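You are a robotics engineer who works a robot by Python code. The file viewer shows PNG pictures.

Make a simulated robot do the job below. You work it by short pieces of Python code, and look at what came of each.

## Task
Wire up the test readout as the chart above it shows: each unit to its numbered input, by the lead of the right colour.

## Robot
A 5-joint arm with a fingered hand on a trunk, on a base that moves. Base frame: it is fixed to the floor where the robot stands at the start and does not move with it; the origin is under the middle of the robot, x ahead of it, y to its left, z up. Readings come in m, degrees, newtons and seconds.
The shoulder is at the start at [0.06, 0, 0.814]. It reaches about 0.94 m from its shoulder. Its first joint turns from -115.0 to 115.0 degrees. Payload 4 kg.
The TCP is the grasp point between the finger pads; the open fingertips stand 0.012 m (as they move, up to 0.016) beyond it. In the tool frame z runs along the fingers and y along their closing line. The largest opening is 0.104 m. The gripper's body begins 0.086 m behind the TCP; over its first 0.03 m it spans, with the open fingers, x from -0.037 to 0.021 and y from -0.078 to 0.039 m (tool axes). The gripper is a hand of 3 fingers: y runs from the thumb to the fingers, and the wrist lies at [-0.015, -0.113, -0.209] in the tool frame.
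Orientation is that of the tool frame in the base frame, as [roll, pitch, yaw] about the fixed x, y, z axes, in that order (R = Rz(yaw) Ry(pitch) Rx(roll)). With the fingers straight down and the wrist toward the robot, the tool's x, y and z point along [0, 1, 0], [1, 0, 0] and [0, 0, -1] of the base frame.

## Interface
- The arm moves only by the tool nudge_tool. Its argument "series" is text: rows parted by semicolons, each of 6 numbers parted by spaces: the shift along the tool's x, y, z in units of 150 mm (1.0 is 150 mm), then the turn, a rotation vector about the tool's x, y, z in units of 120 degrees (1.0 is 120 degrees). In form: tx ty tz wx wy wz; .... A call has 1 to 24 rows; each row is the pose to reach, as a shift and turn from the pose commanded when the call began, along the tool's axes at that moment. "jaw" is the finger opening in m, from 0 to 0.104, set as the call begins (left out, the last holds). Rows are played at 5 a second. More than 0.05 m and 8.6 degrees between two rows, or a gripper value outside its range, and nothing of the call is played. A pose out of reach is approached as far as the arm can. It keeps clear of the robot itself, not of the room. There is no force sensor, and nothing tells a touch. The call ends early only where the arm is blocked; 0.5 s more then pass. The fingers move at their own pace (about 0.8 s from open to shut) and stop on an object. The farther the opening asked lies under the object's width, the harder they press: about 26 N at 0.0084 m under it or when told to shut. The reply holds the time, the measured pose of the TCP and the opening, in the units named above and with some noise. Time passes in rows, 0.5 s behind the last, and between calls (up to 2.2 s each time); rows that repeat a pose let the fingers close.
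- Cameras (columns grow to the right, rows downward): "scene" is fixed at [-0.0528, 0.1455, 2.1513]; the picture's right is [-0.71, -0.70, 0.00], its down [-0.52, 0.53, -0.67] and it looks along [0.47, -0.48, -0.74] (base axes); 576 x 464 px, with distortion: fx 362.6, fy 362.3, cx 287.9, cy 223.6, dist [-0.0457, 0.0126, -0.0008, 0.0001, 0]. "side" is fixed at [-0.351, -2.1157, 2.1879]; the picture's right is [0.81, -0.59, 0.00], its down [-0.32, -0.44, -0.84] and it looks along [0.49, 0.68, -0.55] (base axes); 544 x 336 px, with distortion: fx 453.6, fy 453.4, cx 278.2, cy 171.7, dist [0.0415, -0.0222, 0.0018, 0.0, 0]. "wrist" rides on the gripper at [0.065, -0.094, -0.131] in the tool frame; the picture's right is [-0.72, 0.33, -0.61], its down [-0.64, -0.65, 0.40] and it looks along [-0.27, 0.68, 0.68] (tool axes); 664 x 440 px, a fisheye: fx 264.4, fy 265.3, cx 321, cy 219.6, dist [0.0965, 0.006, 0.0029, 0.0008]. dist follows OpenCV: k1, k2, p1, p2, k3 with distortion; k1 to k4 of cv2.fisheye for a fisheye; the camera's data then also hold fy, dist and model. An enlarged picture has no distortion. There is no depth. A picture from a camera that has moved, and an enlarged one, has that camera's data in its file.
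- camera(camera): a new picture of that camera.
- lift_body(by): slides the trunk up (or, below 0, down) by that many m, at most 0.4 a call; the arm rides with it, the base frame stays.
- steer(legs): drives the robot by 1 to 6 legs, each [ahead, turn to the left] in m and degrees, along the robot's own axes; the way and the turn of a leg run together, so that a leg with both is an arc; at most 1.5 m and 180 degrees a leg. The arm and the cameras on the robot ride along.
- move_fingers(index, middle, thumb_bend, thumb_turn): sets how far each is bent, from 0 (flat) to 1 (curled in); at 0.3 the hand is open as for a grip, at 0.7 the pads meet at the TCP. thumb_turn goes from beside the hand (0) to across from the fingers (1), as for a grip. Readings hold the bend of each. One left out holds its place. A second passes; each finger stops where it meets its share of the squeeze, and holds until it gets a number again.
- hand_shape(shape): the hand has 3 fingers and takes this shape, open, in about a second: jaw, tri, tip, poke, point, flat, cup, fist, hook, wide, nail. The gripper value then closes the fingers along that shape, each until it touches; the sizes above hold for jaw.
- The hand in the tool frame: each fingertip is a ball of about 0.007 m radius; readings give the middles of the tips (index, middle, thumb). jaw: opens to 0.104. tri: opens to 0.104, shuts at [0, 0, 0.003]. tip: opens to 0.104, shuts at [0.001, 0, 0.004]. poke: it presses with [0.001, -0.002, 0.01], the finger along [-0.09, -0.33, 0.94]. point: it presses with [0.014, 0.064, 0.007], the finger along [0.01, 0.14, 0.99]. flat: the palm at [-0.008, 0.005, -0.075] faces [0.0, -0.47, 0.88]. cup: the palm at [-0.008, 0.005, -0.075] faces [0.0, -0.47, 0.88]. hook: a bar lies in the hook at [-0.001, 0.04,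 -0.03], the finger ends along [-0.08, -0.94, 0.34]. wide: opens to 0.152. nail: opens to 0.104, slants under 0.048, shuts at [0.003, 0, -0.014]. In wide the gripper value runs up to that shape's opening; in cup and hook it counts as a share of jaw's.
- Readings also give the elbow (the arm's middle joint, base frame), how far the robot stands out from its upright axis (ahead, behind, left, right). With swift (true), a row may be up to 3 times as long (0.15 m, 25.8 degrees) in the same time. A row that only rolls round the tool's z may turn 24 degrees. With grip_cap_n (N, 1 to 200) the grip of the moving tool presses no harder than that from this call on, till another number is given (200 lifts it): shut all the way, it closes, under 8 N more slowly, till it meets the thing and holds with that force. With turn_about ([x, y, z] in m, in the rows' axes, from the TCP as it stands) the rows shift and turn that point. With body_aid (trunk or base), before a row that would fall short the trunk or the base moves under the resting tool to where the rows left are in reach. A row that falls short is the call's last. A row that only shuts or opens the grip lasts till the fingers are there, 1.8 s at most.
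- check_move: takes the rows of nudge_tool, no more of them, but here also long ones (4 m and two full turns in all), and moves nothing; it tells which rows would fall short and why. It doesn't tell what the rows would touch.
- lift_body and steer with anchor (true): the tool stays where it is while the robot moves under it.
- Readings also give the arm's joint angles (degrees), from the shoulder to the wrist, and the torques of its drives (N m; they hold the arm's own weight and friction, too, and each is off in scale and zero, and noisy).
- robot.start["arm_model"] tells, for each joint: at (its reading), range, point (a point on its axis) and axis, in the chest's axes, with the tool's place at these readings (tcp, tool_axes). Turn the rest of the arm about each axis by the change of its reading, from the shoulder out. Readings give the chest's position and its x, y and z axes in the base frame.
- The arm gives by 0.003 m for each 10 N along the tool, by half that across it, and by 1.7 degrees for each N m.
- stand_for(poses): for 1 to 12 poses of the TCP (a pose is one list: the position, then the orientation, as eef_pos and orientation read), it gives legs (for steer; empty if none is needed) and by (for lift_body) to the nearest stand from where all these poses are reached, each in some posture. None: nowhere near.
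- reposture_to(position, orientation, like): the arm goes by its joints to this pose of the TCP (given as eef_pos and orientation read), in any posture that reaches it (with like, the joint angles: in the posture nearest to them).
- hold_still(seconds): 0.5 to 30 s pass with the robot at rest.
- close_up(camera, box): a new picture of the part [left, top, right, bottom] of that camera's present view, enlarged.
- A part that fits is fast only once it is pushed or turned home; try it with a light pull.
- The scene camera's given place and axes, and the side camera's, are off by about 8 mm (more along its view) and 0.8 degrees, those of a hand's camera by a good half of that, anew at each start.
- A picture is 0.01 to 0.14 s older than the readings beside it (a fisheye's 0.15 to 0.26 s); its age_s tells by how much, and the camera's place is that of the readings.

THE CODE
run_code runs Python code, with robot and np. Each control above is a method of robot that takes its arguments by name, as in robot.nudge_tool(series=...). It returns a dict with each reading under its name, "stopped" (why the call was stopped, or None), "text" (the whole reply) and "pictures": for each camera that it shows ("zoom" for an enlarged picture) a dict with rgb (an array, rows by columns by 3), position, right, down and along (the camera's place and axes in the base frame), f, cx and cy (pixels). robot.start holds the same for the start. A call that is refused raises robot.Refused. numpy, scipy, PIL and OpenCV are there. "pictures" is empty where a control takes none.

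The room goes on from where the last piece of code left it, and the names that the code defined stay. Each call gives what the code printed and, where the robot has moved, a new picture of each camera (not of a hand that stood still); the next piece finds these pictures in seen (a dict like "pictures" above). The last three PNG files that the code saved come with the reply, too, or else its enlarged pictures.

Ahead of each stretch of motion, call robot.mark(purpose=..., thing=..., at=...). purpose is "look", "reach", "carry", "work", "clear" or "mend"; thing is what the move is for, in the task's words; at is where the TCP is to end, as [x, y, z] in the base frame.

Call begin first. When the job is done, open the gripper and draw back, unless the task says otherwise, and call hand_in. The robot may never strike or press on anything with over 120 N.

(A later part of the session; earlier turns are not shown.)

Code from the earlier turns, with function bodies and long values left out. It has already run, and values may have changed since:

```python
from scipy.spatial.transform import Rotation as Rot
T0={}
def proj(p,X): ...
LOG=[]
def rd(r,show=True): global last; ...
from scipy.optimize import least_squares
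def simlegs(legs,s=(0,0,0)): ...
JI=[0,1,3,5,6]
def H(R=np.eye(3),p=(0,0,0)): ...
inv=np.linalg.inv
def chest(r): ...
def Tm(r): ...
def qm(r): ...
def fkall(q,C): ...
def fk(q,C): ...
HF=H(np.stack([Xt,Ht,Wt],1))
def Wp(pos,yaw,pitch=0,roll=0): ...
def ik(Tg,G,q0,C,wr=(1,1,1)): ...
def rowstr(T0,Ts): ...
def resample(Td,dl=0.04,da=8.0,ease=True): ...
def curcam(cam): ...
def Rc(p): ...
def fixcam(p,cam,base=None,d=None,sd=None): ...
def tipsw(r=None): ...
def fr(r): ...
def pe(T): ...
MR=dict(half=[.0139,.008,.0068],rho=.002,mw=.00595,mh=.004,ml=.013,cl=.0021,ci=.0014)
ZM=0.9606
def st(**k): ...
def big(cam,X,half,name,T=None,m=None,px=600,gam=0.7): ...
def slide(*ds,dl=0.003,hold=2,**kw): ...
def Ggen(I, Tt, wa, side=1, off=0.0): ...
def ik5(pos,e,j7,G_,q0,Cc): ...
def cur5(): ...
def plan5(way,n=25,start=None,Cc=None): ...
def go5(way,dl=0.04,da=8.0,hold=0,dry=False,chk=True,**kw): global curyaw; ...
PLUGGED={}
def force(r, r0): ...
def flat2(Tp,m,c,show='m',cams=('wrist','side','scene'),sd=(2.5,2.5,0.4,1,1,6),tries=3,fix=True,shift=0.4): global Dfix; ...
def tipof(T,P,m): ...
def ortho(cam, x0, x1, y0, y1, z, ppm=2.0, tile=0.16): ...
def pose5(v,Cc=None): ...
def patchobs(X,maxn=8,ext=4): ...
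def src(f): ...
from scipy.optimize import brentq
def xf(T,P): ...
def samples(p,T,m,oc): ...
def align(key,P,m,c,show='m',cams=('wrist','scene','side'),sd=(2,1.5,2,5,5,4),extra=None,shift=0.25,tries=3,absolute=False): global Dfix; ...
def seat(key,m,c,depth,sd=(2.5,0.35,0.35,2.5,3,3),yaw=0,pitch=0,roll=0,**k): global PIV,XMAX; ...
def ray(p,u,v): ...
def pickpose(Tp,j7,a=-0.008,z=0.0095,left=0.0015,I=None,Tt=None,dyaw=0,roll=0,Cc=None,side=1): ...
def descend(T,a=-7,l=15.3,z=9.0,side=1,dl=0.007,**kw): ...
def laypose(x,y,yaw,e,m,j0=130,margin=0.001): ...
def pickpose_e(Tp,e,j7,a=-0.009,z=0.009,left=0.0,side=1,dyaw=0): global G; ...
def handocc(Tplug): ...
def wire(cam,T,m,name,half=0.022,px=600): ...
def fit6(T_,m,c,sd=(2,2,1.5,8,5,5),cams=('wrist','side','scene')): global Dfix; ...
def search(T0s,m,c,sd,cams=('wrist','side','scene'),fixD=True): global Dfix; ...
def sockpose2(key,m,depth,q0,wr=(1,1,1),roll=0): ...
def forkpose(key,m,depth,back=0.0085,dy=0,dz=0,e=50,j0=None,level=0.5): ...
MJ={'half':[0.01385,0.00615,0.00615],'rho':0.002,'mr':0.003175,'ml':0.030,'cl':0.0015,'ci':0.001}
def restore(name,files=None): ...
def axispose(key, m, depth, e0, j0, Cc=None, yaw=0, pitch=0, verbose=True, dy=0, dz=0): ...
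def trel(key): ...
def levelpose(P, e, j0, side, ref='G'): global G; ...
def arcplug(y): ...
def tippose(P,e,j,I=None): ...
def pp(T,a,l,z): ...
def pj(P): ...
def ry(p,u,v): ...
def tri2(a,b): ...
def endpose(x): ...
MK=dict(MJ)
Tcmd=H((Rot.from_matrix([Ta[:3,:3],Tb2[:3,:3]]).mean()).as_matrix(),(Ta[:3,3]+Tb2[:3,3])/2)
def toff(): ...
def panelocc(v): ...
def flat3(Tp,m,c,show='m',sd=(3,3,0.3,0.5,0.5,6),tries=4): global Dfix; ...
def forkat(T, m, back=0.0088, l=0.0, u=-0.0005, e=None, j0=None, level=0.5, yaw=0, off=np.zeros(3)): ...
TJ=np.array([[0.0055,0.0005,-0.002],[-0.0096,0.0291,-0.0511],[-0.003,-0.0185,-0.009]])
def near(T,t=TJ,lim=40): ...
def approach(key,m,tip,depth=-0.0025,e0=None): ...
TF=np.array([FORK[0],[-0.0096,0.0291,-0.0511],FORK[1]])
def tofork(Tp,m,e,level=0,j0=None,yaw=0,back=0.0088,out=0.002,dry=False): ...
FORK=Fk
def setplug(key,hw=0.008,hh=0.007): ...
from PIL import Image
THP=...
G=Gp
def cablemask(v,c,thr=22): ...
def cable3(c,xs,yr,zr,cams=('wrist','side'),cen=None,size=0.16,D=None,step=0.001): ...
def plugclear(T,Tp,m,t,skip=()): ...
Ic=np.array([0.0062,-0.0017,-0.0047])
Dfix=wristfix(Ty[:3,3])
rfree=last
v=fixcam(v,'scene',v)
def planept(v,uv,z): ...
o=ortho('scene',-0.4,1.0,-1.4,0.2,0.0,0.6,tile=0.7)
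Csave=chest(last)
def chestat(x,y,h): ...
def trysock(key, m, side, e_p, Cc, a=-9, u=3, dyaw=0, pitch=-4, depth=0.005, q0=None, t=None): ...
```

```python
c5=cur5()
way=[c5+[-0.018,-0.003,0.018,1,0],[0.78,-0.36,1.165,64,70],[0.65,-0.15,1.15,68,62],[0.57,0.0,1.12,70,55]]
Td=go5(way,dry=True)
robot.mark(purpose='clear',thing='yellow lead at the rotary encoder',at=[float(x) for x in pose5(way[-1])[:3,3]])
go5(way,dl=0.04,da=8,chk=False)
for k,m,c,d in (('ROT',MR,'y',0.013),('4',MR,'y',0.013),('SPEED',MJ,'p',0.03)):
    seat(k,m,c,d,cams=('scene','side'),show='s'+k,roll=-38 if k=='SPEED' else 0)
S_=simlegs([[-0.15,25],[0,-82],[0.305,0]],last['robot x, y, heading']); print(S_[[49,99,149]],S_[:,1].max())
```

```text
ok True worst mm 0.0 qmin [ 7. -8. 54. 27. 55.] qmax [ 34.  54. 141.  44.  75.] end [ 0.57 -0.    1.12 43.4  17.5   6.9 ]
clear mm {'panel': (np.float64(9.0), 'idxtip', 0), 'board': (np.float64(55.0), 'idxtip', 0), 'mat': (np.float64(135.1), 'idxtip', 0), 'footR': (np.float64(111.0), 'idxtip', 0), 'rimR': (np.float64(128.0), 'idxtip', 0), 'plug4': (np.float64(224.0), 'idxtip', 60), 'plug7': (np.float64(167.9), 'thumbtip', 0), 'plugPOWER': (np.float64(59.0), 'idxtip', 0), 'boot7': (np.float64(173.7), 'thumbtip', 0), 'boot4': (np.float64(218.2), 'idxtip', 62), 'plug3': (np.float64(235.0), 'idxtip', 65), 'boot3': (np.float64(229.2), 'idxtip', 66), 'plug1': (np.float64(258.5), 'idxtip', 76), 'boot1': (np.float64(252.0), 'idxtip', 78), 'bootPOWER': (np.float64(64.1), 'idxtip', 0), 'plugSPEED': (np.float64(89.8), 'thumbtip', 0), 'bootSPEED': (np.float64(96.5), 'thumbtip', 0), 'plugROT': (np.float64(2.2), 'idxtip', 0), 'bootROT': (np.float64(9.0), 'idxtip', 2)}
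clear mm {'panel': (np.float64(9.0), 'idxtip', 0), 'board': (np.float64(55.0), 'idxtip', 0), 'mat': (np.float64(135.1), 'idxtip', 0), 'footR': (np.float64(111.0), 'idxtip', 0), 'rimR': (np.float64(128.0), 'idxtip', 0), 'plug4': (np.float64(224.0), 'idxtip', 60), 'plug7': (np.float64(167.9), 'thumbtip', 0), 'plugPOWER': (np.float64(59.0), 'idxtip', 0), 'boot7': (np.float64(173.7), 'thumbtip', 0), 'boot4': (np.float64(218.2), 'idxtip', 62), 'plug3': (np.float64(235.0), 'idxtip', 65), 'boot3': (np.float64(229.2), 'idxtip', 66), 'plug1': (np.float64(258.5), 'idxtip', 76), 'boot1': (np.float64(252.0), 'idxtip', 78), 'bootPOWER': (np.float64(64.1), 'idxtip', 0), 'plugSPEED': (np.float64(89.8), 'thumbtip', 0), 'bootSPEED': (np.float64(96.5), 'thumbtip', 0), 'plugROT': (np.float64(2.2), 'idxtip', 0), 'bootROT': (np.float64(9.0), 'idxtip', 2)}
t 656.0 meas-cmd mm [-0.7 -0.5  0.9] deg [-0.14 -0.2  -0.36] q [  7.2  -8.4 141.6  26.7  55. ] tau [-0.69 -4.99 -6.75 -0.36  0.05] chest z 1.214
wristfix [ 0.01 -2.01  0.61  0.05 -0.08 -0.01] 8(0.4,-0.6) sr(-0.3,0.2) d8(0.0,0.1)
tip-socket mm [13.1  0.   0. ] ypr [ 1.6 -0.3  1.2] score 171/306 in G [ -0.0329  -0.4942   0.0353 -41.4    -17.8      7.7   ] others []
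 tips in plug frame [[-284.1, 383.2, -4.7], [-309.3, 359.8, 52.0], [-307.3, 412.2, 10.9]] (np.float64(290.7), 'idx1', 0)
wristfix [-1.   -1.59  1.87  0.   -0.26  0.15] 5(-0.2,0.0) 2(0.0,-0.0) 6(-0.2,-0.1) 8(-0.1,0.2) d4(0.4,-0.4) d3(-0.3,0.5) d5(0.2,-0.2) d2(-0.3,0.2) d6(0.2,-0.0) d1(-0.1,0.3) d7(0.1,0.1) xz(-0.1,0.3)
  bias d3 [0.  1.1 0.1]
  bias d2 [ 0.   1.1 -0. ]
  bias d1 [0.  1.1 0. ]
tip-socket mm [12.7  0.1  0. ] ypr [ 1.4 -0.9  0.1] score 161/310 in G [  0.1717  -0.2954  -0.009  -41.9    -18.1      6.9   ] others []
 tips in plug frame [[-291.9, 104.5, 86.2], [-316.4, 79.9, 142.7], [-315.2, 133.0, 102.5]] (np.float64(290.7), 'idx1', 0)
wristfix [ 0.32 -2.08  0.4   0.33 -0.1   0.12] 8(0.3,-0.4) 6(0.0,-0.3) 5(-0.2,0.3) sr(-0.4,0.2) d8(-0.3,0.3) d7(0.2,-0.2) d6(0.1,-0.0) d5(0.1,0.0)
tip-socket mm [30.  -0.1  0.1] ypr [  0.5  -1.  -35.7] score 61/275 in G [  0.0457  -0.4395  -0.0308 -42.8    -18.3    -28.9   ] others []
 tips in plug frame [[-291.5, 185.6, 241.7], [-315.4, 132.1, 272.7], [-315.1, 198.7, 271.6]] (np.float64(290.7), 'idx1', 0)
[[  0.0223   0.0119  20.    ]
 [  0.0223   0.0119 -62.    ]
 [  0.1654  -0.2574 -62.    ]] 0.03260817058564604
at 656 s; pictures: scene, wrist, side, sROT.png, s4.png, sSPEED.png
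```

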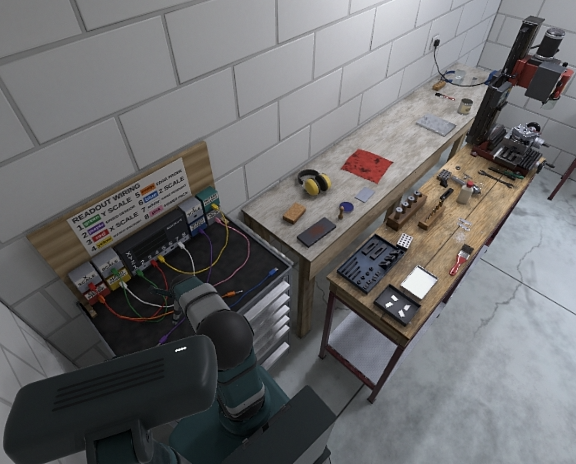

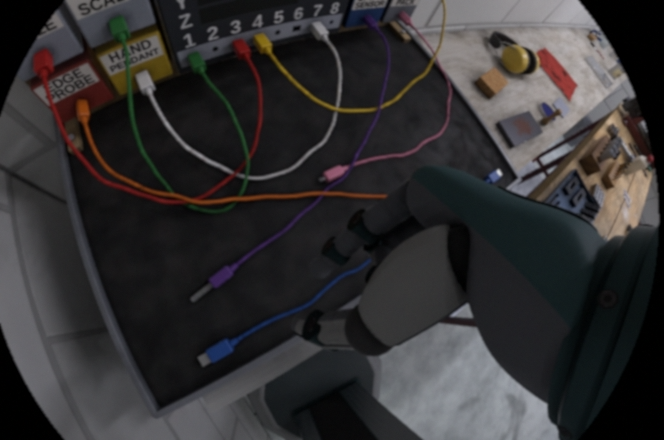

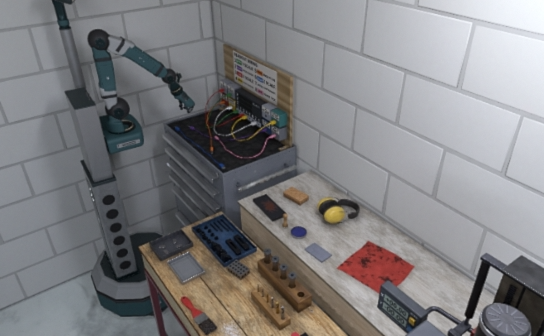

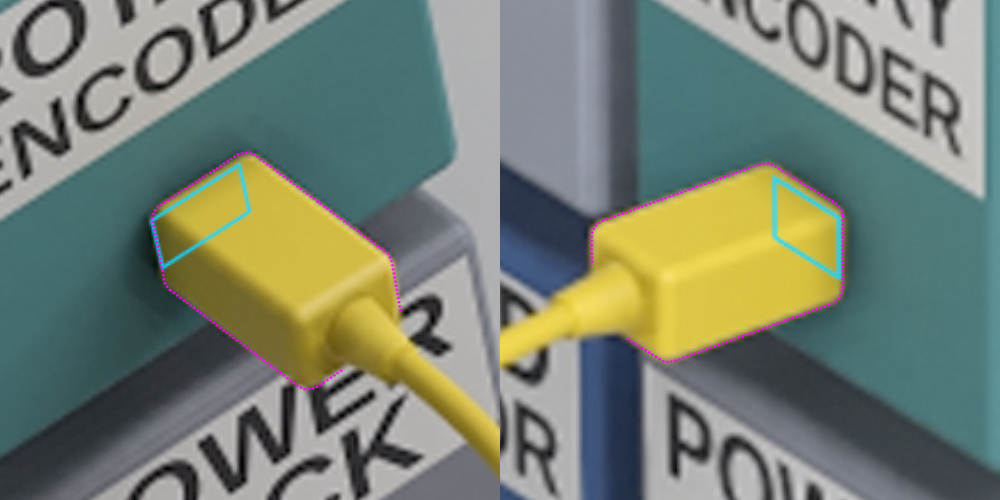

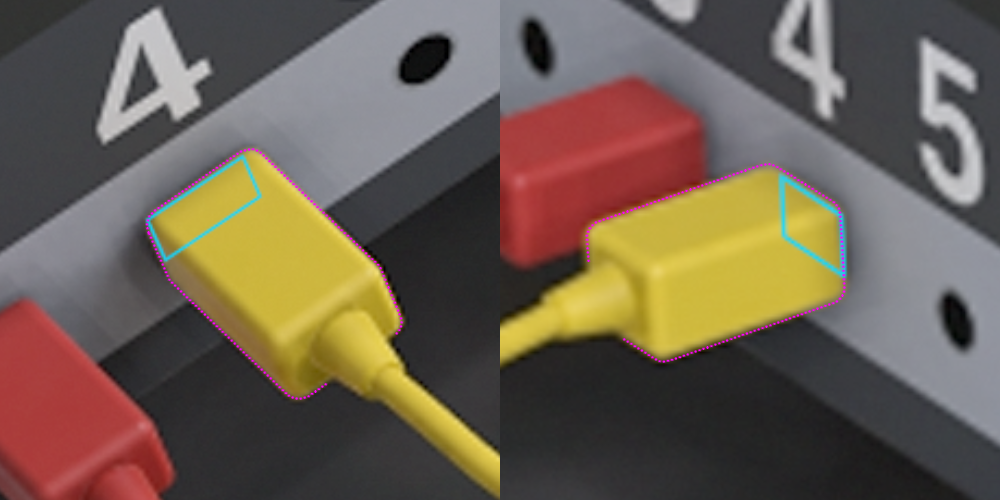

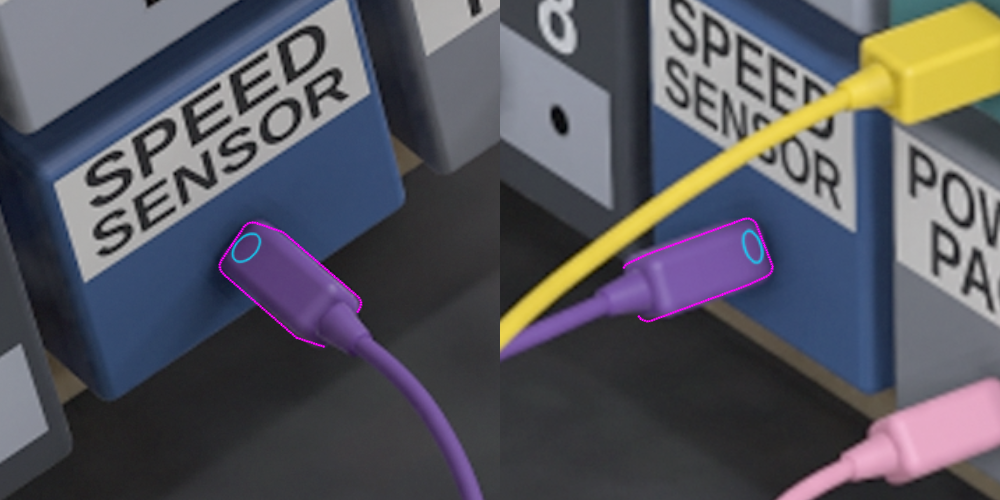

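```python
robot.mark(purpose='reach',thing='purple lead, free plug (from the right-hand stand)',at=[0.627,0.06,0.97])
r=rd(robot.steer(legs=[[-0.15,25],[0,-82],[0.305,0]])); print(r['robot x, y, heading'],r['stands out'])
def resetcmd():
    global Tcmd
    A=fk(qm(last),chest(last)); B=Tm(last); Tcmd=H(A[:3,:3]@Rot.from_rotvec(Rot.from_matrix(A[:3,:3].T@B[:3,:3]).as_rotvec()/2).as_matrix(),(A[:3,3]+B[:3,3])/2)
resetcmd(); print(cur5())
o=ortho('scene',0.5,0.95,-0.48,0.22,ZM+0.005,1.6); Image.fromarray(o).save('o.png')
```

```text
t 662.7 pos [0.3553, -0.6261, 1.1151] ori [-154.6, -16.2, -32.5] gap 0.0238 bend [0.69, 1.0, 0.55, 1.0] 
 tips [[0.0061, 0.0077, 0.0043], [-0.0096, -0.0075, -0.0583], [0.0008, -0.0322, 0.0027]] 
 q [7.0, -8.1, 0.0, 141.4, 0.0, 26.8, 55.3] tau [-0.26, -5.95, -0.35, -6.18, -0.03, -0.37, 0.05] stopped None
[0.1641, -0.2593, -61.6] [0.449, 0.286, 0.326, 0.326]
[ 0.3626 -0.6152  1.1195 70.0812 55.2502]
at 663 s; pictures: scene, wrist, side, o.png
```

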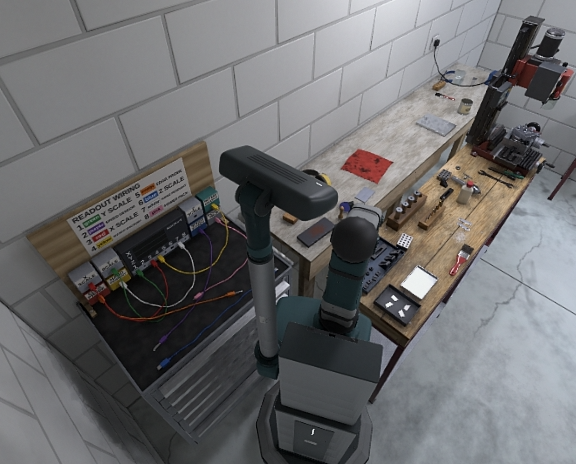

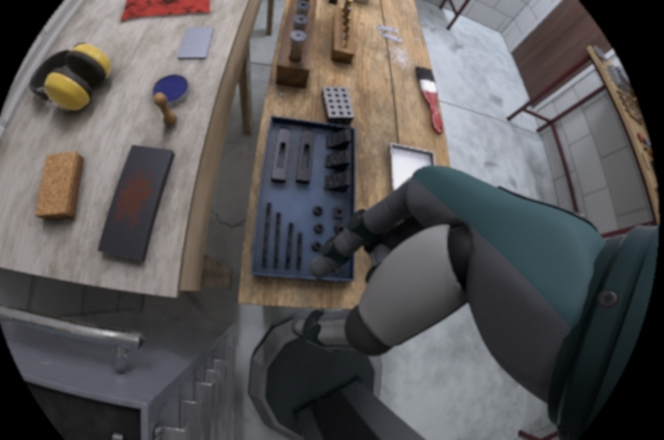

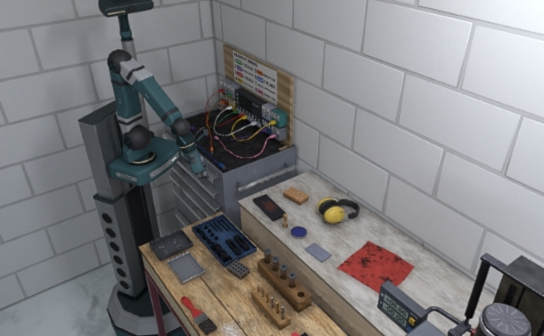

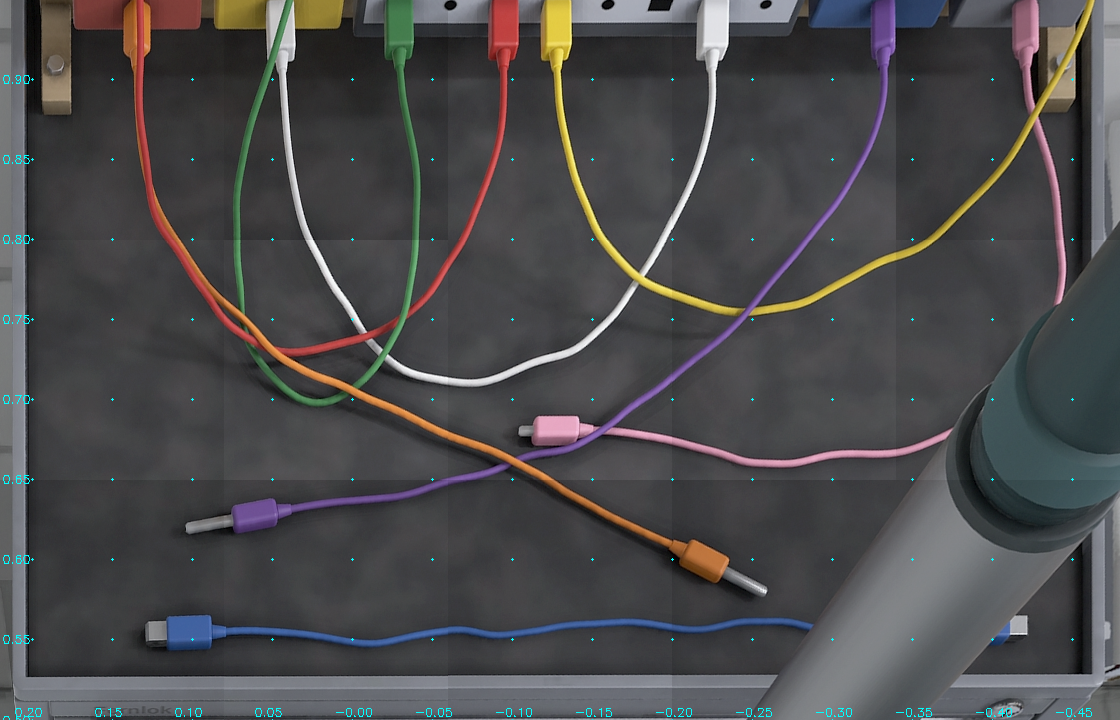

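```python
TpL=flat2(Wp([0.627,0.060,ZM+0.0061],100),MJ,'p',cams=('scene','side'),fix=False,sd=(3,3,0.4,1,1,6))
TkL=flat2(Wp([0.679,-0.126,ZM+0.0061],90),MK,'k',cams=('scene','side'),fix=False,sd=(3,3,0.4,1,1,6),show='m2')
qz=np.array([-90,35,100,15,60.])
def pose5q(v,q0=qz):
    q,e=ik5(np.array(v[:3]),v[3],v[4],G,np.array(q0,float),chest(last)); return fk(q,chest(last)),q
def chk(way):
    Td,Q,ok,we=plan5(way); Ts=resample(Td,0.12,20,ease=False); r=robot.check_move(series=rowstr(Tcmd,Ts)); print(np.round(Q[-1]),ok,r['text'][:400])
chk([[0.56,-0.36,1.11,70,55],[0.62,-0.1,1.07,68,50],[0.627,0.06,0.99,66,45]])
chk([[0.56,-0.36,1.11,70,55],[0.83,-0.05,1.04,70,90]])
print(chest(last)[:3,3], fkall(qm(last),chest(last))[1][0])
```

```text
plug [  0.627    0.0608   0.9666 100.8     -0.2      0.3   ] score 163/336 [array([0. , 0.1]), array([ 0.1, -0. ])] []
 tips in plug frame [[-632.0, 394.7, 143.4], [-599.2, 378.0, 159.7]] above mat [149.3 165.6] true-cmd [-0.3 -0.2  0.6]
plug [ 0.6801 -0.1273  0.9666 90.6     0.      0.1   ] score 122/326 [array([0. , 0.1]), array([0.1, 0.1])] []
 tips in plug frame [[-504.0, 326.5, 142.4], [-468.8, 315.8, 158.8]] above mat [149.3 165.6] true-cmd [-0.3 -0.2  0.6]
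[-99.  39. 101.  16.  45.] True every row is in reach
fingertips at the last pose, as now bent (base frame): [[0.644, 0.067, 0.982], [0.648, 0.033, 1.038], [0.607, 0.06, 0.994]]
[-81.  48.  76.  36.  90.] False every row is in reach
fingertips at the last pose, as now bent (base frame): [[0.842, -0.059, 1.028], [0.817, -0.095, 1.077], [0.819, -0.035, 1.049]]
[ 0.168  -0.2641  1.2133] [ 0.1961 -0.3169  1.1133]
at 663 s; pictures: scene, wrist, side, m.png, m2.png
```

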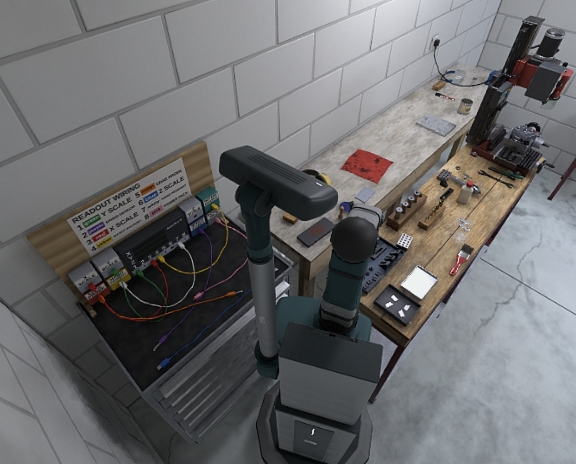

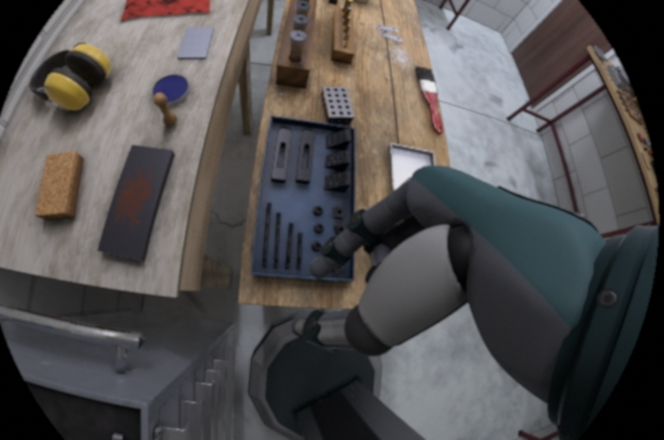

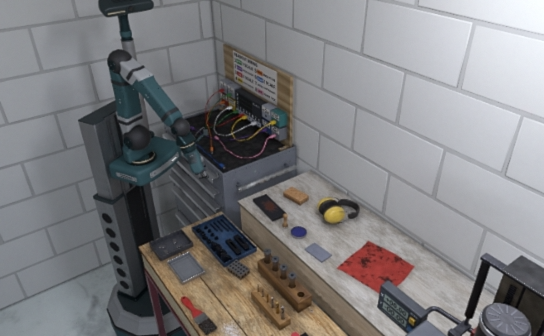

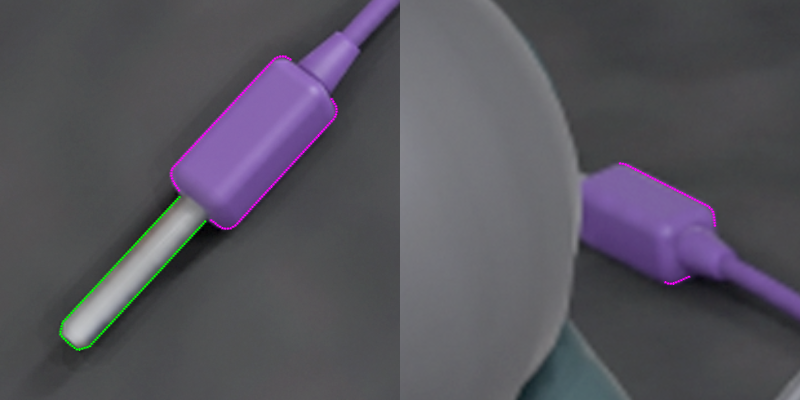

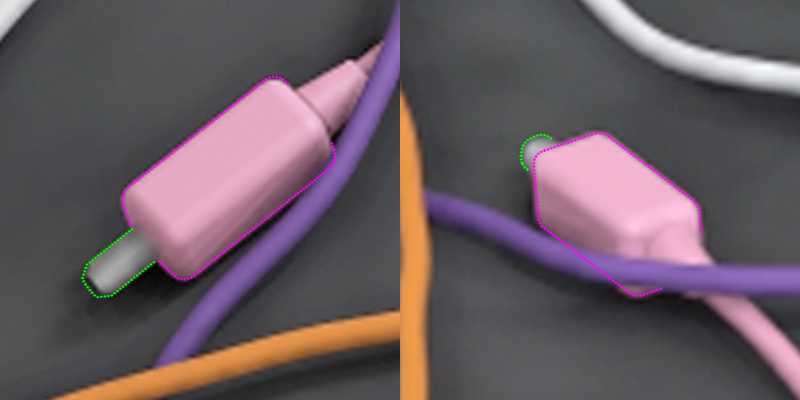

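```python
vs=[]
for cm in ('scene','side'):
    v=curcam(cm); v=fixcam(v,cm,v); vs.append(v)
def res(x):
    return np.r_[proj(vs[0],np.array([x[0],x[1],x[2]]))[0]-[266,335],proj(vs[0],np.array([x[0],x[1],x[3]]))[0]-[260,262],proj(vs[1],np.array([x[0],x[1],x[4]]))[0]-[127,42]]
s=least_squares(res,[0.25,-0.15,1.3,1.5,1.6]); print(np.round(s.x,3),np.round(s.fun,1)); mast=s.x[:2]
sh=np.array([0.1961,-0.3169]); d=mast-sh; print('mast bearing',np.degrees(np.arctan2(d[1],d[0])),'dist',np.linalg.norm(d))
for hd in (13,22,38,42): print(hd,'lateral distance',np.linalg.norm(d)*np.sin(np.arctan2(d[1],d[0])-np.radians(hd)))
```

```text
[ 0.29  -0.127  1.224  1.557  1.572] [ 0.9 -0.1 -0.7  0.1  0.  -0. ]
mast bearing 63.75180504724295 dist 0.2117222404075786
13 lateral distance 0.16396036568742095
22 lateral distance 0.14098693438023913
38 lateral distance 0.09198773093484873
42 lateral distance 0.07846144608403027
at 663 s; pictures: none, as the robot has not moved
```

```python
for y in (0.09,0.12,0.15,0.18,0.21):
    chk([[0.50,-0.50,1.11,70,55],[0.60,-0.3,1.1,70,55],[0.62,-0.1,1.07,68,50],[0.627,y,0.99,66,45]])
```

```text
[-101.   41.   97.   18.   45.] True every row is in reach
fingertips at the last pose, as now bent (base frame): [[0.644, 0.097, 0.982], [0.65, 0.063, 1.038], [0.607, 0.09, 0.993]]
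[-103.   44.   91.   21.   45.] True every row is in reach
fingertips at the last pose, as now bent (base frame): [[0.644, 0.128, 0.982], [0.651, 0.094, 1.037], [0.607, 0.119, 0.993]]
[-105.   47.   85.   24.   45.] True every row is in reach
fingertips at the last pose, as now bent (base frame): [[0.643, 0.159, 0.982], [0.651, 0.125, 1.037], [0.607, 0.148, 0.993]]
[-107.   50.   79.   27.   45.] True every row is in reach
fingertips at the last pose, as now bent (base frame): [[0.643, 0.189, 0.981], [0.652, 0.156, 1.037], [0.607, 0.178, 0.993]]
[-109.   54.   72.   30.   45.] True would fall short: row 8 (row 8: the arm would meet the robot's body; short by 0.081 m and 6.0 degrees; another posture of the arm reaches the last pose; with body_aid the robot looks for a place from which the rows are in reach)
fingertips at the last pose, as now bent (base frame): [[0.643, 0.22, 0.981], [0.653, 0.187, 1.037], [0.607, 0.207, 0.993]]
at 663 s; pictures: scene, wrist, side
```

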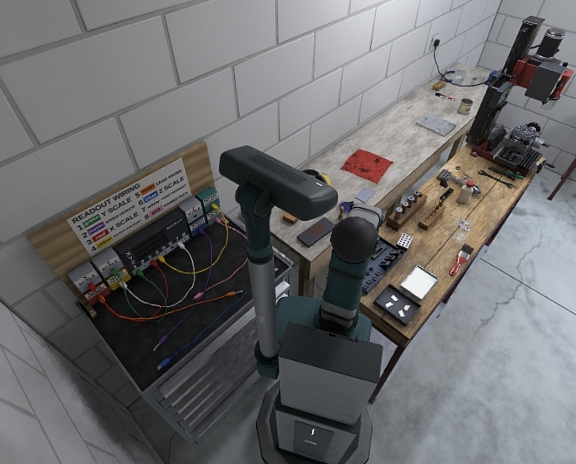

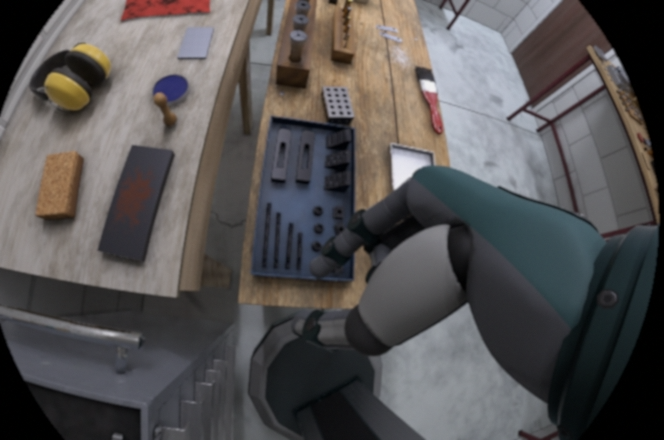

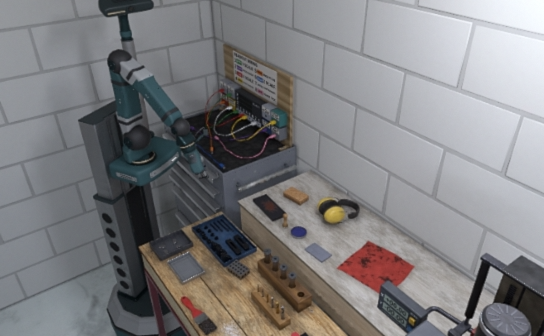

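```python
def setq0(q):
    global QSEED; QSEED=np.array(q,float)
_pose5=pose5
last_real=last
import copy
def fake(q):
    # a copy of the last reading with other joint angles, only as the seed of the IK while planning
    r=dict(last); ja=list(r['joint angles'])
    for i,k in enumerate(JI): ja[k]=q[i]
    r['joint angles']=ja; return r
last=fake([-90,42,90,20,60])
It=np.array([0.004,0.0005,-0.0015]); Tt=np.array([-0.0013,-0.0195,-0.0094]); TL=np.array([It,TJ[1],Tt])
for e in (58,62,64,66):
    Gp,v=levelpose(pp(TpL,-10.5,-14,9),e,60,-1,'I'); G=Gp; print('e',e,np.round(v,4),pe(pose5(v)@G))
    G=Gp@H(p=inv(Gp)[:3,:3]@(xf(HF,(It+Tt)/2)[0]-Gp[:3,3])); Pg=Wp([0,0,0],0,-3)@H(p=[0.0105,0,-0.0035])
    for d in (0.004,0.010,0.016):
        vv,T=axispose('2',MJ,d,75,90,verbose=False); print('   ',d,np.round(vv,4),pe(T@G@Pg)[3:],near(T,TL,14))
last=last_real
```

```text
e 58 [ 0.6281  0.0562  0.9696 58.     64.7298] [ 0.6281  0.0562  0.9696 78.1    -0.      0.    ]
    0.004 [  0.8417  -0.0524   1.0331  68.2139 132.653 ] [ 0.   0.  30.4] {'boot3': (7.6, 'idx2')}
    0.01 [  0.8477  -0.0524   1.0331  68.2411 132.4563] [ 0.   0.  30.4] {'boot4': (12.9, 'idx1'), 'plug3': (11.2, 'idxtip'), 'boot3': (1.9, 'idx2'), 'boot1': (13.1, 'thumbtip')}
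    0.016 [  0.8537  -0.0523   1.0332  68.2674 132.2631] [ 0.   0.  30.3] {'boot4': (7.7, 'idx1'), 'plug3': (5.4, 'idxtip'), 'boot3': (-2.9, 'idx2'), 'plug1': (10.6, 'thumbtip'), 'boot1': (12.3, 'thumbtip')}
e 62 [ 0.6278  0.0543  0.9696 62.     56.4619] [ 0.6278  0.0543  0.9696 85.2    -0.     -0.    ]
    0.004 [  0.8417  -0.0522   1.0332  73.9511 129.5445] [-0.  -0.  27.5] {'boot3': (6.9, 'idx2')}
    0.01 [  0.8477  -0.0522   1.0332  73.9702 129.3567] [-0.  -0.  27.4] {'boot4': (10.9, 'idx1'), 'plug3': (11.0, 'idxtip'), 'boot3': (1.0, 'idx2'), 'boot1': (12.6, 'thumbtip')}
    0.016 [  0.8537  -0.0522   1.0332  73.9887 129.1721] [-0.  -0.  27.4] {'boot4': (5.7, 'idx1'), 'plug3': (5.1, 'idxtip'), 'boot3': (-4.5, 'idx2'), 'plug1': (10.3, 'thumbtip'), 'boot1': (11.8, 'thumbtip')}
e 64 [ 0.6277  0.053   0.9696 64.     50.8324] [ 0.6277  0.053   0.9696 90.3    -0.      0.    ]
    0.004 [  0.8417  -0.0521   1.0333  77.1835 127.9561] [-0. -0. 26.] {'boot3': (6.5, 'idx2')}
    0.01 [  0.8477  -0.0521   1.0333  77.1984 127.7721] [-0. -0. 26.] {'boot4': (9.8, 'idx1'), 'plug3': (10.8, 'idxtip'), 'boot3': (0.6, 'idx2'), 'boot1': (12.4, 'thumbtip')}
    0.016 [  0.8537  -0.0521   1.0333  77.213  127.5912] [-0.  -0.  25.9] {'plug4': (13.3, 'idx1'), 'boot4': (4.7, 'idx1'), 'plug3': (5.0, 'idxtip'), 'boot3': (-5.2, 'idx2'), 'plug1': (10.1, 'thumbtip'), 'boot1': (11.6, 'thumbtip')}
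e 66 [ 0.6278  0.0512  0.9696 66.     43.2701] [ 0.6278  0.0512  0.9696 97.3    -0.     -0.    ]
    0.004 [  0.8417  -0.052    1.0333  80.9327 126.2383] [-0.  -0.  24.4] {'boot3': (6.2, 'idx2')}
    0.01 [  0.8477  -0.052    1.0333  80.9431 126.0577] [-0.  -0.  24.4] {'boot4': (8.6, 'idx1'), 'plug3': (10.6, 'idxtip'), 'boot3': (0.2, 'idx2'), 'boot1': (12.2, 'thumbtip')}
    0.016 [  0.8537  -0.052    1.0333  80.9532 125.8801] [-0.  -0.  24.3] {'plug4': (12.0, 'idx1'), 'boot4': (3.5, 'idx1'), 'plug3': (4.8, 'idxtip'), 'boot3': (-5.8, 'idx2'), 'plug1': (9.9, 'thumbtip'), 'boot1': (11.4, 'thumbtip')}
at 663 s; pictures: none, as the robot has not moved
```

```python
def bootpose(Tp,e,j0,side,a=-22,dyaw=0,h=7.6,lat=0):
    # fork closed on the boot, its line square to the plug; returns G (plug axes at the pinch) and the hand state
    global G
    Gs=G; G=HF@H(p=FORK.mean(0)); P=pp(Tp,a,lat,h); ax=(Tp@Wp([0,0,0],dyaw))[:3,0]
    j=brentq(lambda j:np.diff(xf(pose5([*P,e,j])@HF,FORK),axis=0)[0]@ax,j0-40,j0+40); v=np.r_[P,e,j]; T=pose5(v)
    G_=inv(T)@Wp(P,pe(Tp)[3]+dyaw); G=Gs; return G_,v
last=fake([-90,42,90,20,60])
for e in (66,70,74,77):
    Gp,v=bootpose(TpL,e,45,-1,dyaw=2); G=Gp; T=pose5(v); print('e',e,np.round(v,4),np.round(xf(inv(TpL),xf(T@HF,np.r_[FORK,[Ic],THP[[0,2]]]))*1000,1).tolist(),near(T,TF,14))
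    Pg=Wp([0,0,0],0,0)@H(p=[0.022,0,-0.0015])
    for d in (0.0,0.02,0.024):
        vv,T=axispose('2',MJ,d,80,120,verbose=False); q,er=ik5(vv[:3],vv[3],vv[4],G,qm(last),chest(last)); print('   ',d,np.round(vv,4),np.round(q),round(er*1000,1),pe(T@G@Pg)[3:],near(T,TF,14 if d>0 else 40))
last=last_real
```

```text
e 66 [ 0.6311  0.0391  0.9682 66.     42.341 ] [[-21.7, -7.4, 3.1], [-22.3, 7.5, 0.2], [-19.7, -5.4, 4.5], [-21.1, 29.9, 7.5], [-22.1, 14.4, 1.2]] {'mat': (-1.8, 'thumbtip')}
    0.0 [  0.8262  -0.0512   1.0315  80.3131 133.3879] [-83.  49.  72.  49. 133.] 0.0 [-0.  0. 26.] {'panel': (29.4, 'cam'), 'boot4': (34.8, 'idx1'), 'plug3': (33.5, 'idxtip'), 'boot3': (24.3, 'idx2'), 'plug1': (33.2, 'thumbtip'), 'boot1': (26.0, 'thumbtip')}
    0.02 [  0.8462  -0.0512   1.0315  80.3541 132.7495] [-82.  53.  65.  52. 133.] 0.0 [-0.   0.  25.9] {'boot3': (4.8, 'idx2')}
    0.024 [  0.8502  -0.0512   1.0315  80.3619 132.6261] [-82.  54.  64.  53. 133.] 0.0 [-0.   0.  25.9] {'boot4': (13.2, 'idx1'), 'plug3': (10.7, 'idxtip'), 'boot3': (1.3, 'idx2'), 'plug1': (13.4, 'thumbtip'), 'boot1': (13.1, 'thumbtip')}
e 70 [ 0.6311  0.0391  0.9682 70.     42.5692] [[-21.7, -7.5, 2.6], [-22.3, 7.5, 0.7], [-19.7, -5.5, 4.1], [-20.8, 29.4, 9.4], [-22.1, 14.4, 2.1]] {'mat': (-1.3, 'thumbtip')}
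    0.0 [  0.8262  -0.0511   1.0315  81.8429 132.9824] [-83.  50.  70.  52. 133.] 0.0 [-0.   0.  21.7] {'panel': (26.1, 'cam'), 'boot4': (34.6, 'idx1'), 'plug3': (33.6, 'idxtip'), 'boot3': (24.2, 'idx2'), 'plug1': (33.1, 'thumbtip'), 'boot1': (25.9, 'thumbtip')}
    0.02 [  0.8462  -0.0511   1.0315  81.8774 132.3474] [-82.  54.  63.  55. 132.] 0.0 [-0.   0.  21.6] {'boot3': (4.8, 'idx2'), 'boot1': (13.8, 'thumbtip')}
    0.024 [  0.8502  -0.0511   1.0315  81.8839 132.2247] [-82.  55.  62.  55. 132.] 0.0 [-0.   0.  21.5] {'boot4': (13.0, 'idx1'), 'plug3': (10.7, 'idxtip'), 'boot3': (1.3, 'idx2'), 'plug1': (13.3, 'thumbtip'), 'boot1': (12.9, 'thumbtip')}
e 74 [ 0.6311  0.0391  0.9682 74.     42.6996] [[-21.7, -7.6, 2.1], [-22.3, 7.6, 1.1], [-19.6, -5.7, 3.6], [-20.5, 28.9, 11.2], [-22.0, 14.3, 3.0]] {'mat': (-0.8, 'thumbtip')}
    0.0 [  0.8262  -0.051    1.0316  83.4043 132.587 ] [-83.  51.  68.  54. 133.] 0.0 [ 0.  -0.  17.3] {'panel': (22.8, 'cam'), 'boot4': (34.3, 'idx1'), 'plug3': (33.6, 'idxtip'), 'boot3': (24.2, 'idx2'), 'plug1': (33.1, 'thumbtip'), 'boot1': (25.8, 'thumbtip')}
    0.02 [  0.8462  -0.051    1.0316  83.432  131.9549] [-82.  55.  61.  58. 132.] 0.0 [ 0.  -0.  17.3] {'boot3': (4.8, 'idx2'), 'boot1': (13.7, 'thumbtip')}
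    0.024 [  0.8502  -0.051    1.0316  83.4372 131.8328] [-82.  56.  59.  58. 132.] 0.0 [ 0.  -0.  17.2] {'panel': (13.9, 'cam'), 'boot4': (12.7, 'idx1'), 'plug3': (10.7, 'idxtip'), 'boot3': (1.2, 'idx2'), 'plug1': (13.2, 'thumbtip'), 'boot1': (12.8, 'thumbtip')}
e 77 [ 0.6311  0.0391  0.9682 77.     42.7335] [[-21.7, -7.6, 1.8], [-22.3, 7.6, 1.5], [-19.6, -5.8, 3.3], [-20.3, 28.4, 12.5], [-22.0, 14.2, 3.7]] {'mat': (-0.5, 'thumbtip')}
    0.0 [  0.8262  -0.0509   1.0316  84.5923 132.2983] [-83.  52.  66.  56. 132.] 0.0 [ 0.   0.  14.1] {'panel': (20.4, 'cam'), 'boot4': (34.1, 'idx1'), 'plug3': (33.6, 'idxtip'), 'boot3': (24.2, 'idx2'), 'plug1': (33.0, 'thumbtip'), 'boot1': (25.7, 'thumbtip')}
    0.02 [  0.8462  -0.0509   1.0316  84.615  131.668 ] [-82.  56.  59.  60. 132.] 0.0 [ 0.  0. 14.] {'panel': (13.4, 'cam'), 'boot3': (4.8, 'idx2'), 'boot1': (13.6, 'thumbtip')}
    0.024 [  0.8502  -0.0509   1.0316  84.6193 131.5462] [-82.  57.  57.  61. 132.] 0.0 [ 0.  0. 14.] {'panel': (13.4, 'cam'), 'boot4': (12.5, 'idx1'), 'plug3': (10.7, 'idxtip'), 'boot3': (1.2, 'idx2'), 'plug1': (13.1, 'thumbtip'), 'boot1': (12.7, 'thumbtip')}
at 663 s; pictures: none, as the robot has not moved
```

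```python
last=fake([-90,42,90,20,60]); Gp,vp=bootpose(TpL,72,45,-1,dyaw=0,h=7.4,lat=-3); last=last_real; G=Gp
hv=vp+[0,0,0.022,0,0]
way=[[0.50,-0.50,1.115,70,54],[0.60,-0.30,1.10,70,52],[0.63,-0.08,1.06,71,46],hv+[0,-0.01,0.02,0,0],hv]
robot.mark(purpose='reach',thing='purple lead, free plug',at=[float(x) for x in pose5q(vp)[0][:3,3]])
go5(way,dl=0.045,da=8.3)
st(index=0.755,thumb_bend=0.47)
TpL=flat2(TpL,MJ,'p')
```

```text
clear mm {'panel': (np.float64(179.4), 'palm', 124), 'board': (np.float64(225.4), 'palm', 124), 'mat': (np.float64(13.6), 'idxtip', 124), 'footR': (np.float64(279.4), 'idx1', 65), 'rimR': (np.float64(119.7), 'idxtip', 42), 'plug4': (np.float64(176.6), 'palm', 110), 'plug7': (np.float64(195.9), 'idx1', 93), 'plugPOWER': (np.float64(240.0), 'idx1', 70), 'boot7': (np.float64(187.8), 'idx1', 92), 'boot4': (np.float64(169.2), 'palm', 109), 'plug3': (np.float64(169.7), 'palm', 115), 'boot3': (np.float64(161.9), 'palm', 114), 'plug1': (np.float64(154.4), 'palm', 124), 'boot1': (np.float64(144.7), 'palm', 124), 'bootPOWER': (np.float64(232.4), 'idx1', 69), 'plugSPEED': (np.float64(217.7), 'idx1', 80), 'bootSPEED': (np.float64(210.0), 'idx1', 79), 'plugROT': (np.float64(221.5), 'idx1', 73), 'bootROT': (np.float64(213.1), 'idx1', 72)}
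t 667.0 meas-cmd mm [-0.8  2.7  0.1] deg [-0.18  0.11  0.18] q [-96.8  39.4  98.2  24.5  44.4] tau [ -0.67 -18.74  -5.84  -0.45   0.09] chest z 1.2145
668.3 [0.73, 1.0, 0.54, 1.0] 0.0229 [[5.8, 0.2, 0.1], [-9.6, 29.1, -51.1], [0.1, -31.8, -20.2]] None
    [ -0.39 -18.21  -6.1   -0.38   0.02]
no panel features seen
plug [  0.6277   0.0596   0.9665 100.4      0.2      1.9   ] score 356/705 [array([-0.7, -0.2]), array([-0.3,  1. ])] []
 tips in plug frame [[-16.2, -10.7, 21.4], [-12.7, 26.2, 31.2]] above mat [27. 38.] true-cmd [-0.4  2.8 -0.4]
at 668 s; pictures: scene, wrist, side, m.png
```

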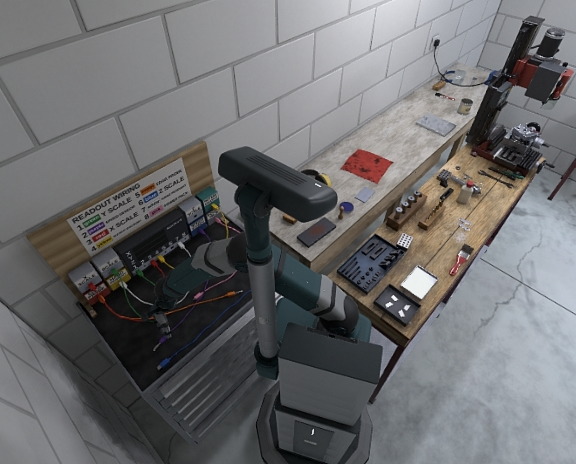

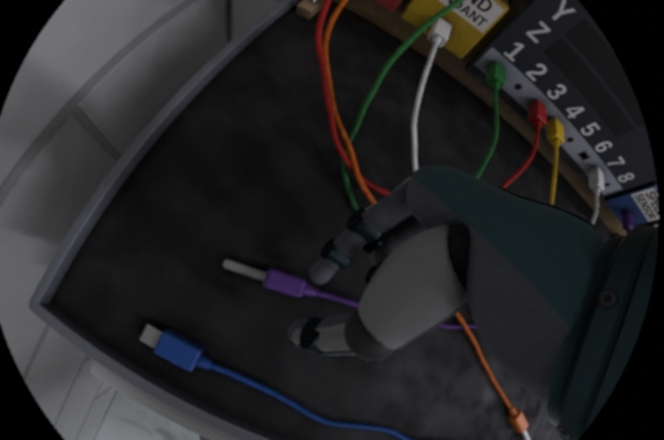

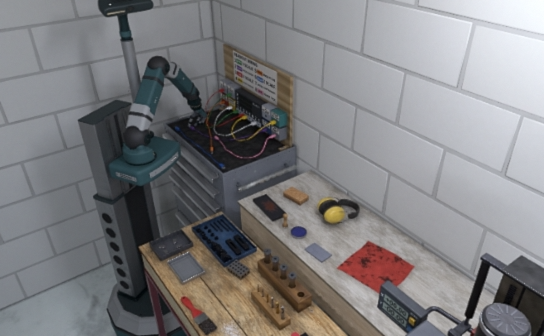

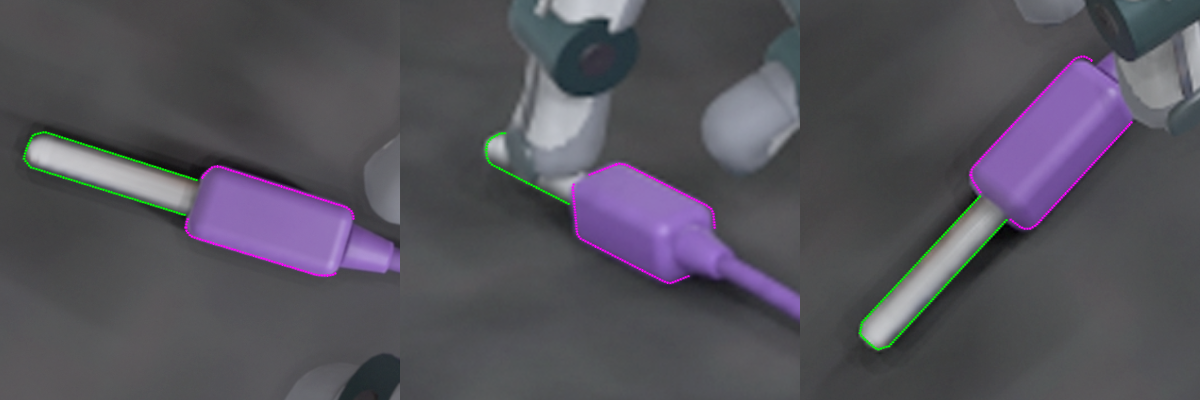

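```python
def forkrel(Tp,D=None):
    D=Dfix if D is None else D; W=xf(D@Tm(last)@HF,FORK); print('fork in plug frame',np.round(xf(inv(Tp),W)*1000,1).tolist(),'h',np.round((W[:,2]-ZM)*1000,1),'tips',np.round(xf(inv(Tp),xf(D,tipsw()))[[0,2]]*1000,1).tolist(),'h',np.round((xf(D,tipsw())[[0,2],2]-ZM)*1000,1)); return W
W=forkrel(TpL); d=pp(TpL,-22.3,-3.5,9.0)-W.mean(0); print(d*1000)
slide([d[0],d[1],d[2]*0.5],[0,0,d[2]*0.5],dl=0.006,hold=0,grip_cap_n=18); fr(last)
TpL=flat2(TpL,MJ,'p',sd=(1.5,1.5,0.4,1,1,3)); W=forkrel(TpL)
```

```text
fork in plug frame [[-17.9, -9.5, 24.1], [-18.0, 5.6, 22.3]] h [29.7 28.4] tips [[-16.2, -10.7, 21.4], [-12.7, 26.2, 31.2]] h [27. 38.]
[  1.5197  -4.1951 -20.0403]
t 669.4 meas-cmd mm [-1.9  1.9  0.2] deg [-0.21 -0.08  0.04] q [-96.4  41.5  98.7  21.9  44.1] tau [ -0.12 -18.99  -5.6   -0.44   0.  ] chest z 1.2145
669.4 [0.75, 1.0, 0.55, 1.0] 0.02 [[4.8, -0.7, -5.8], [-9.6, 29.1, -51.1], [0.1, -31.8, -20.2]] None
no panel features seen
plug [  0.6285   0.0609   0.966  100.6      0.1      3.1   ] score 354/641 [array([-0.3,  0. ]), array([0.7, 0.7])] []
 tips in plug frame [[-23.7, -6.4, 7.6], [-18.7, 27.7, 11.7]] above mat [12.7 18.5] true-cmd [-1.9  1.9  0.2]
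fork in plug frame [[-24.0, -8.2, 5.2], [-24.1, 6.9, 3.1]] h [10.2  8.9] tips [[-23.7, -6.4, 7.6], [-18.7, 27.7, 11.7]] h [12.7 18.5]
at 669 s; pictures: scene, wrist, side, m.png
```

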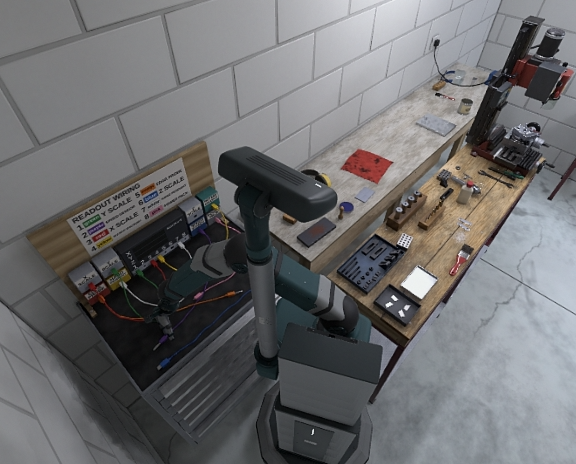

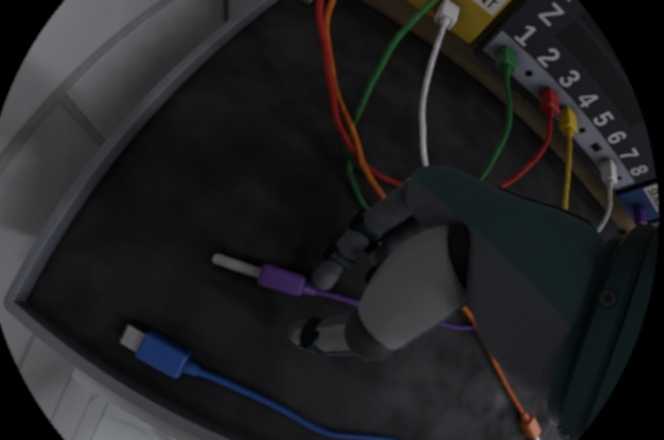

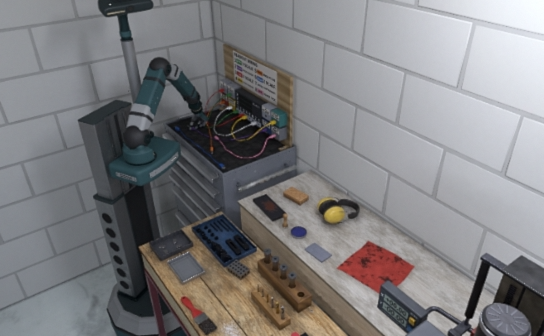

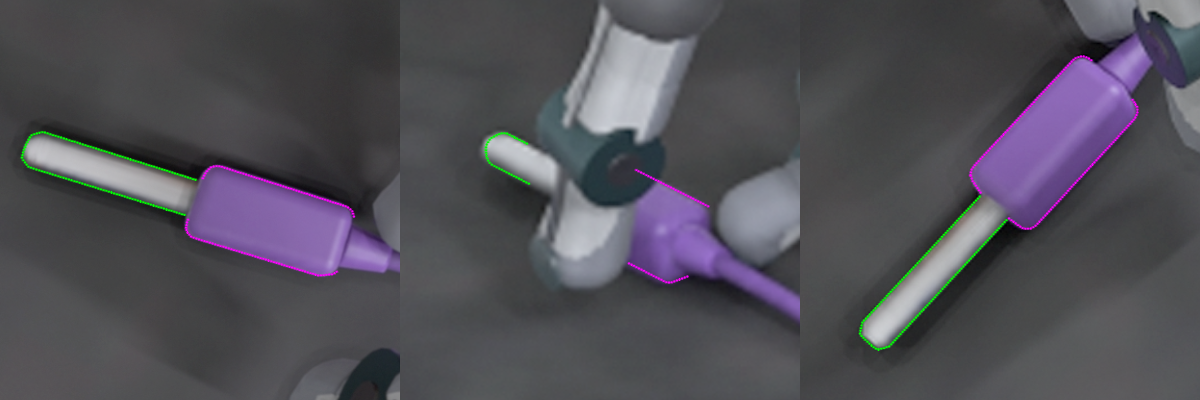

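```python
slide(TpL[:3,:3]@np.array([0.0017,-0.0008,0])*[1,1,0]+[0,0,-0.0021],dl=0.003,hold=0)
st(index=0.738,thumb_bend=0.70)
Tp2=flat2(TpL,MJ,'p',sd=(1.5,2,0.6,2,2,6)); W=forkrel(Tp2)
```

```text
t 670.1 meas-cmd mm [-1.4  0.8 -0.9] deg [-0.21 -0.08  0.14] q [-96.5  41.9  98.4  21.8  44.2] tau [ -0.4  -17.94  -6.16  -0.34   0.07] chest z 1.2145
671.4 [0.72, 1.0, 0.7, 1.0] 0.0 [[5.7, 0.7, 2.2], [-9.6, 29.1, -51.1], [-0.6, -10.4, -2.6]] None
    [  0.35 -13.75  -4.41  -0.71   0.02]
no panel features seen
plug [  0.6291   0.0604   0.9676 107.4      0.4      5.6   ] score 315/702 [array([ 0.2, -1.2]), array([0.3, 0.3])] []
 tips in plug frame [[-21.0, -7.7, -0.1], [-21.8, 6.0, -0.8]] above mat [6.2 6.9] true-cmd [-2.7  1.9  2.9]
fork in plug frame [[-22.4, -4.9, 4.2], [-20.7, 9.9, 1.4]] h [10.8  9.5] tips [[-21.0, -7.7, -0.1], [-21.8, 6.0, -0.8]] h [6.2 6.9]
at 671 s; pictures: scene, wrist, side, m.png
```

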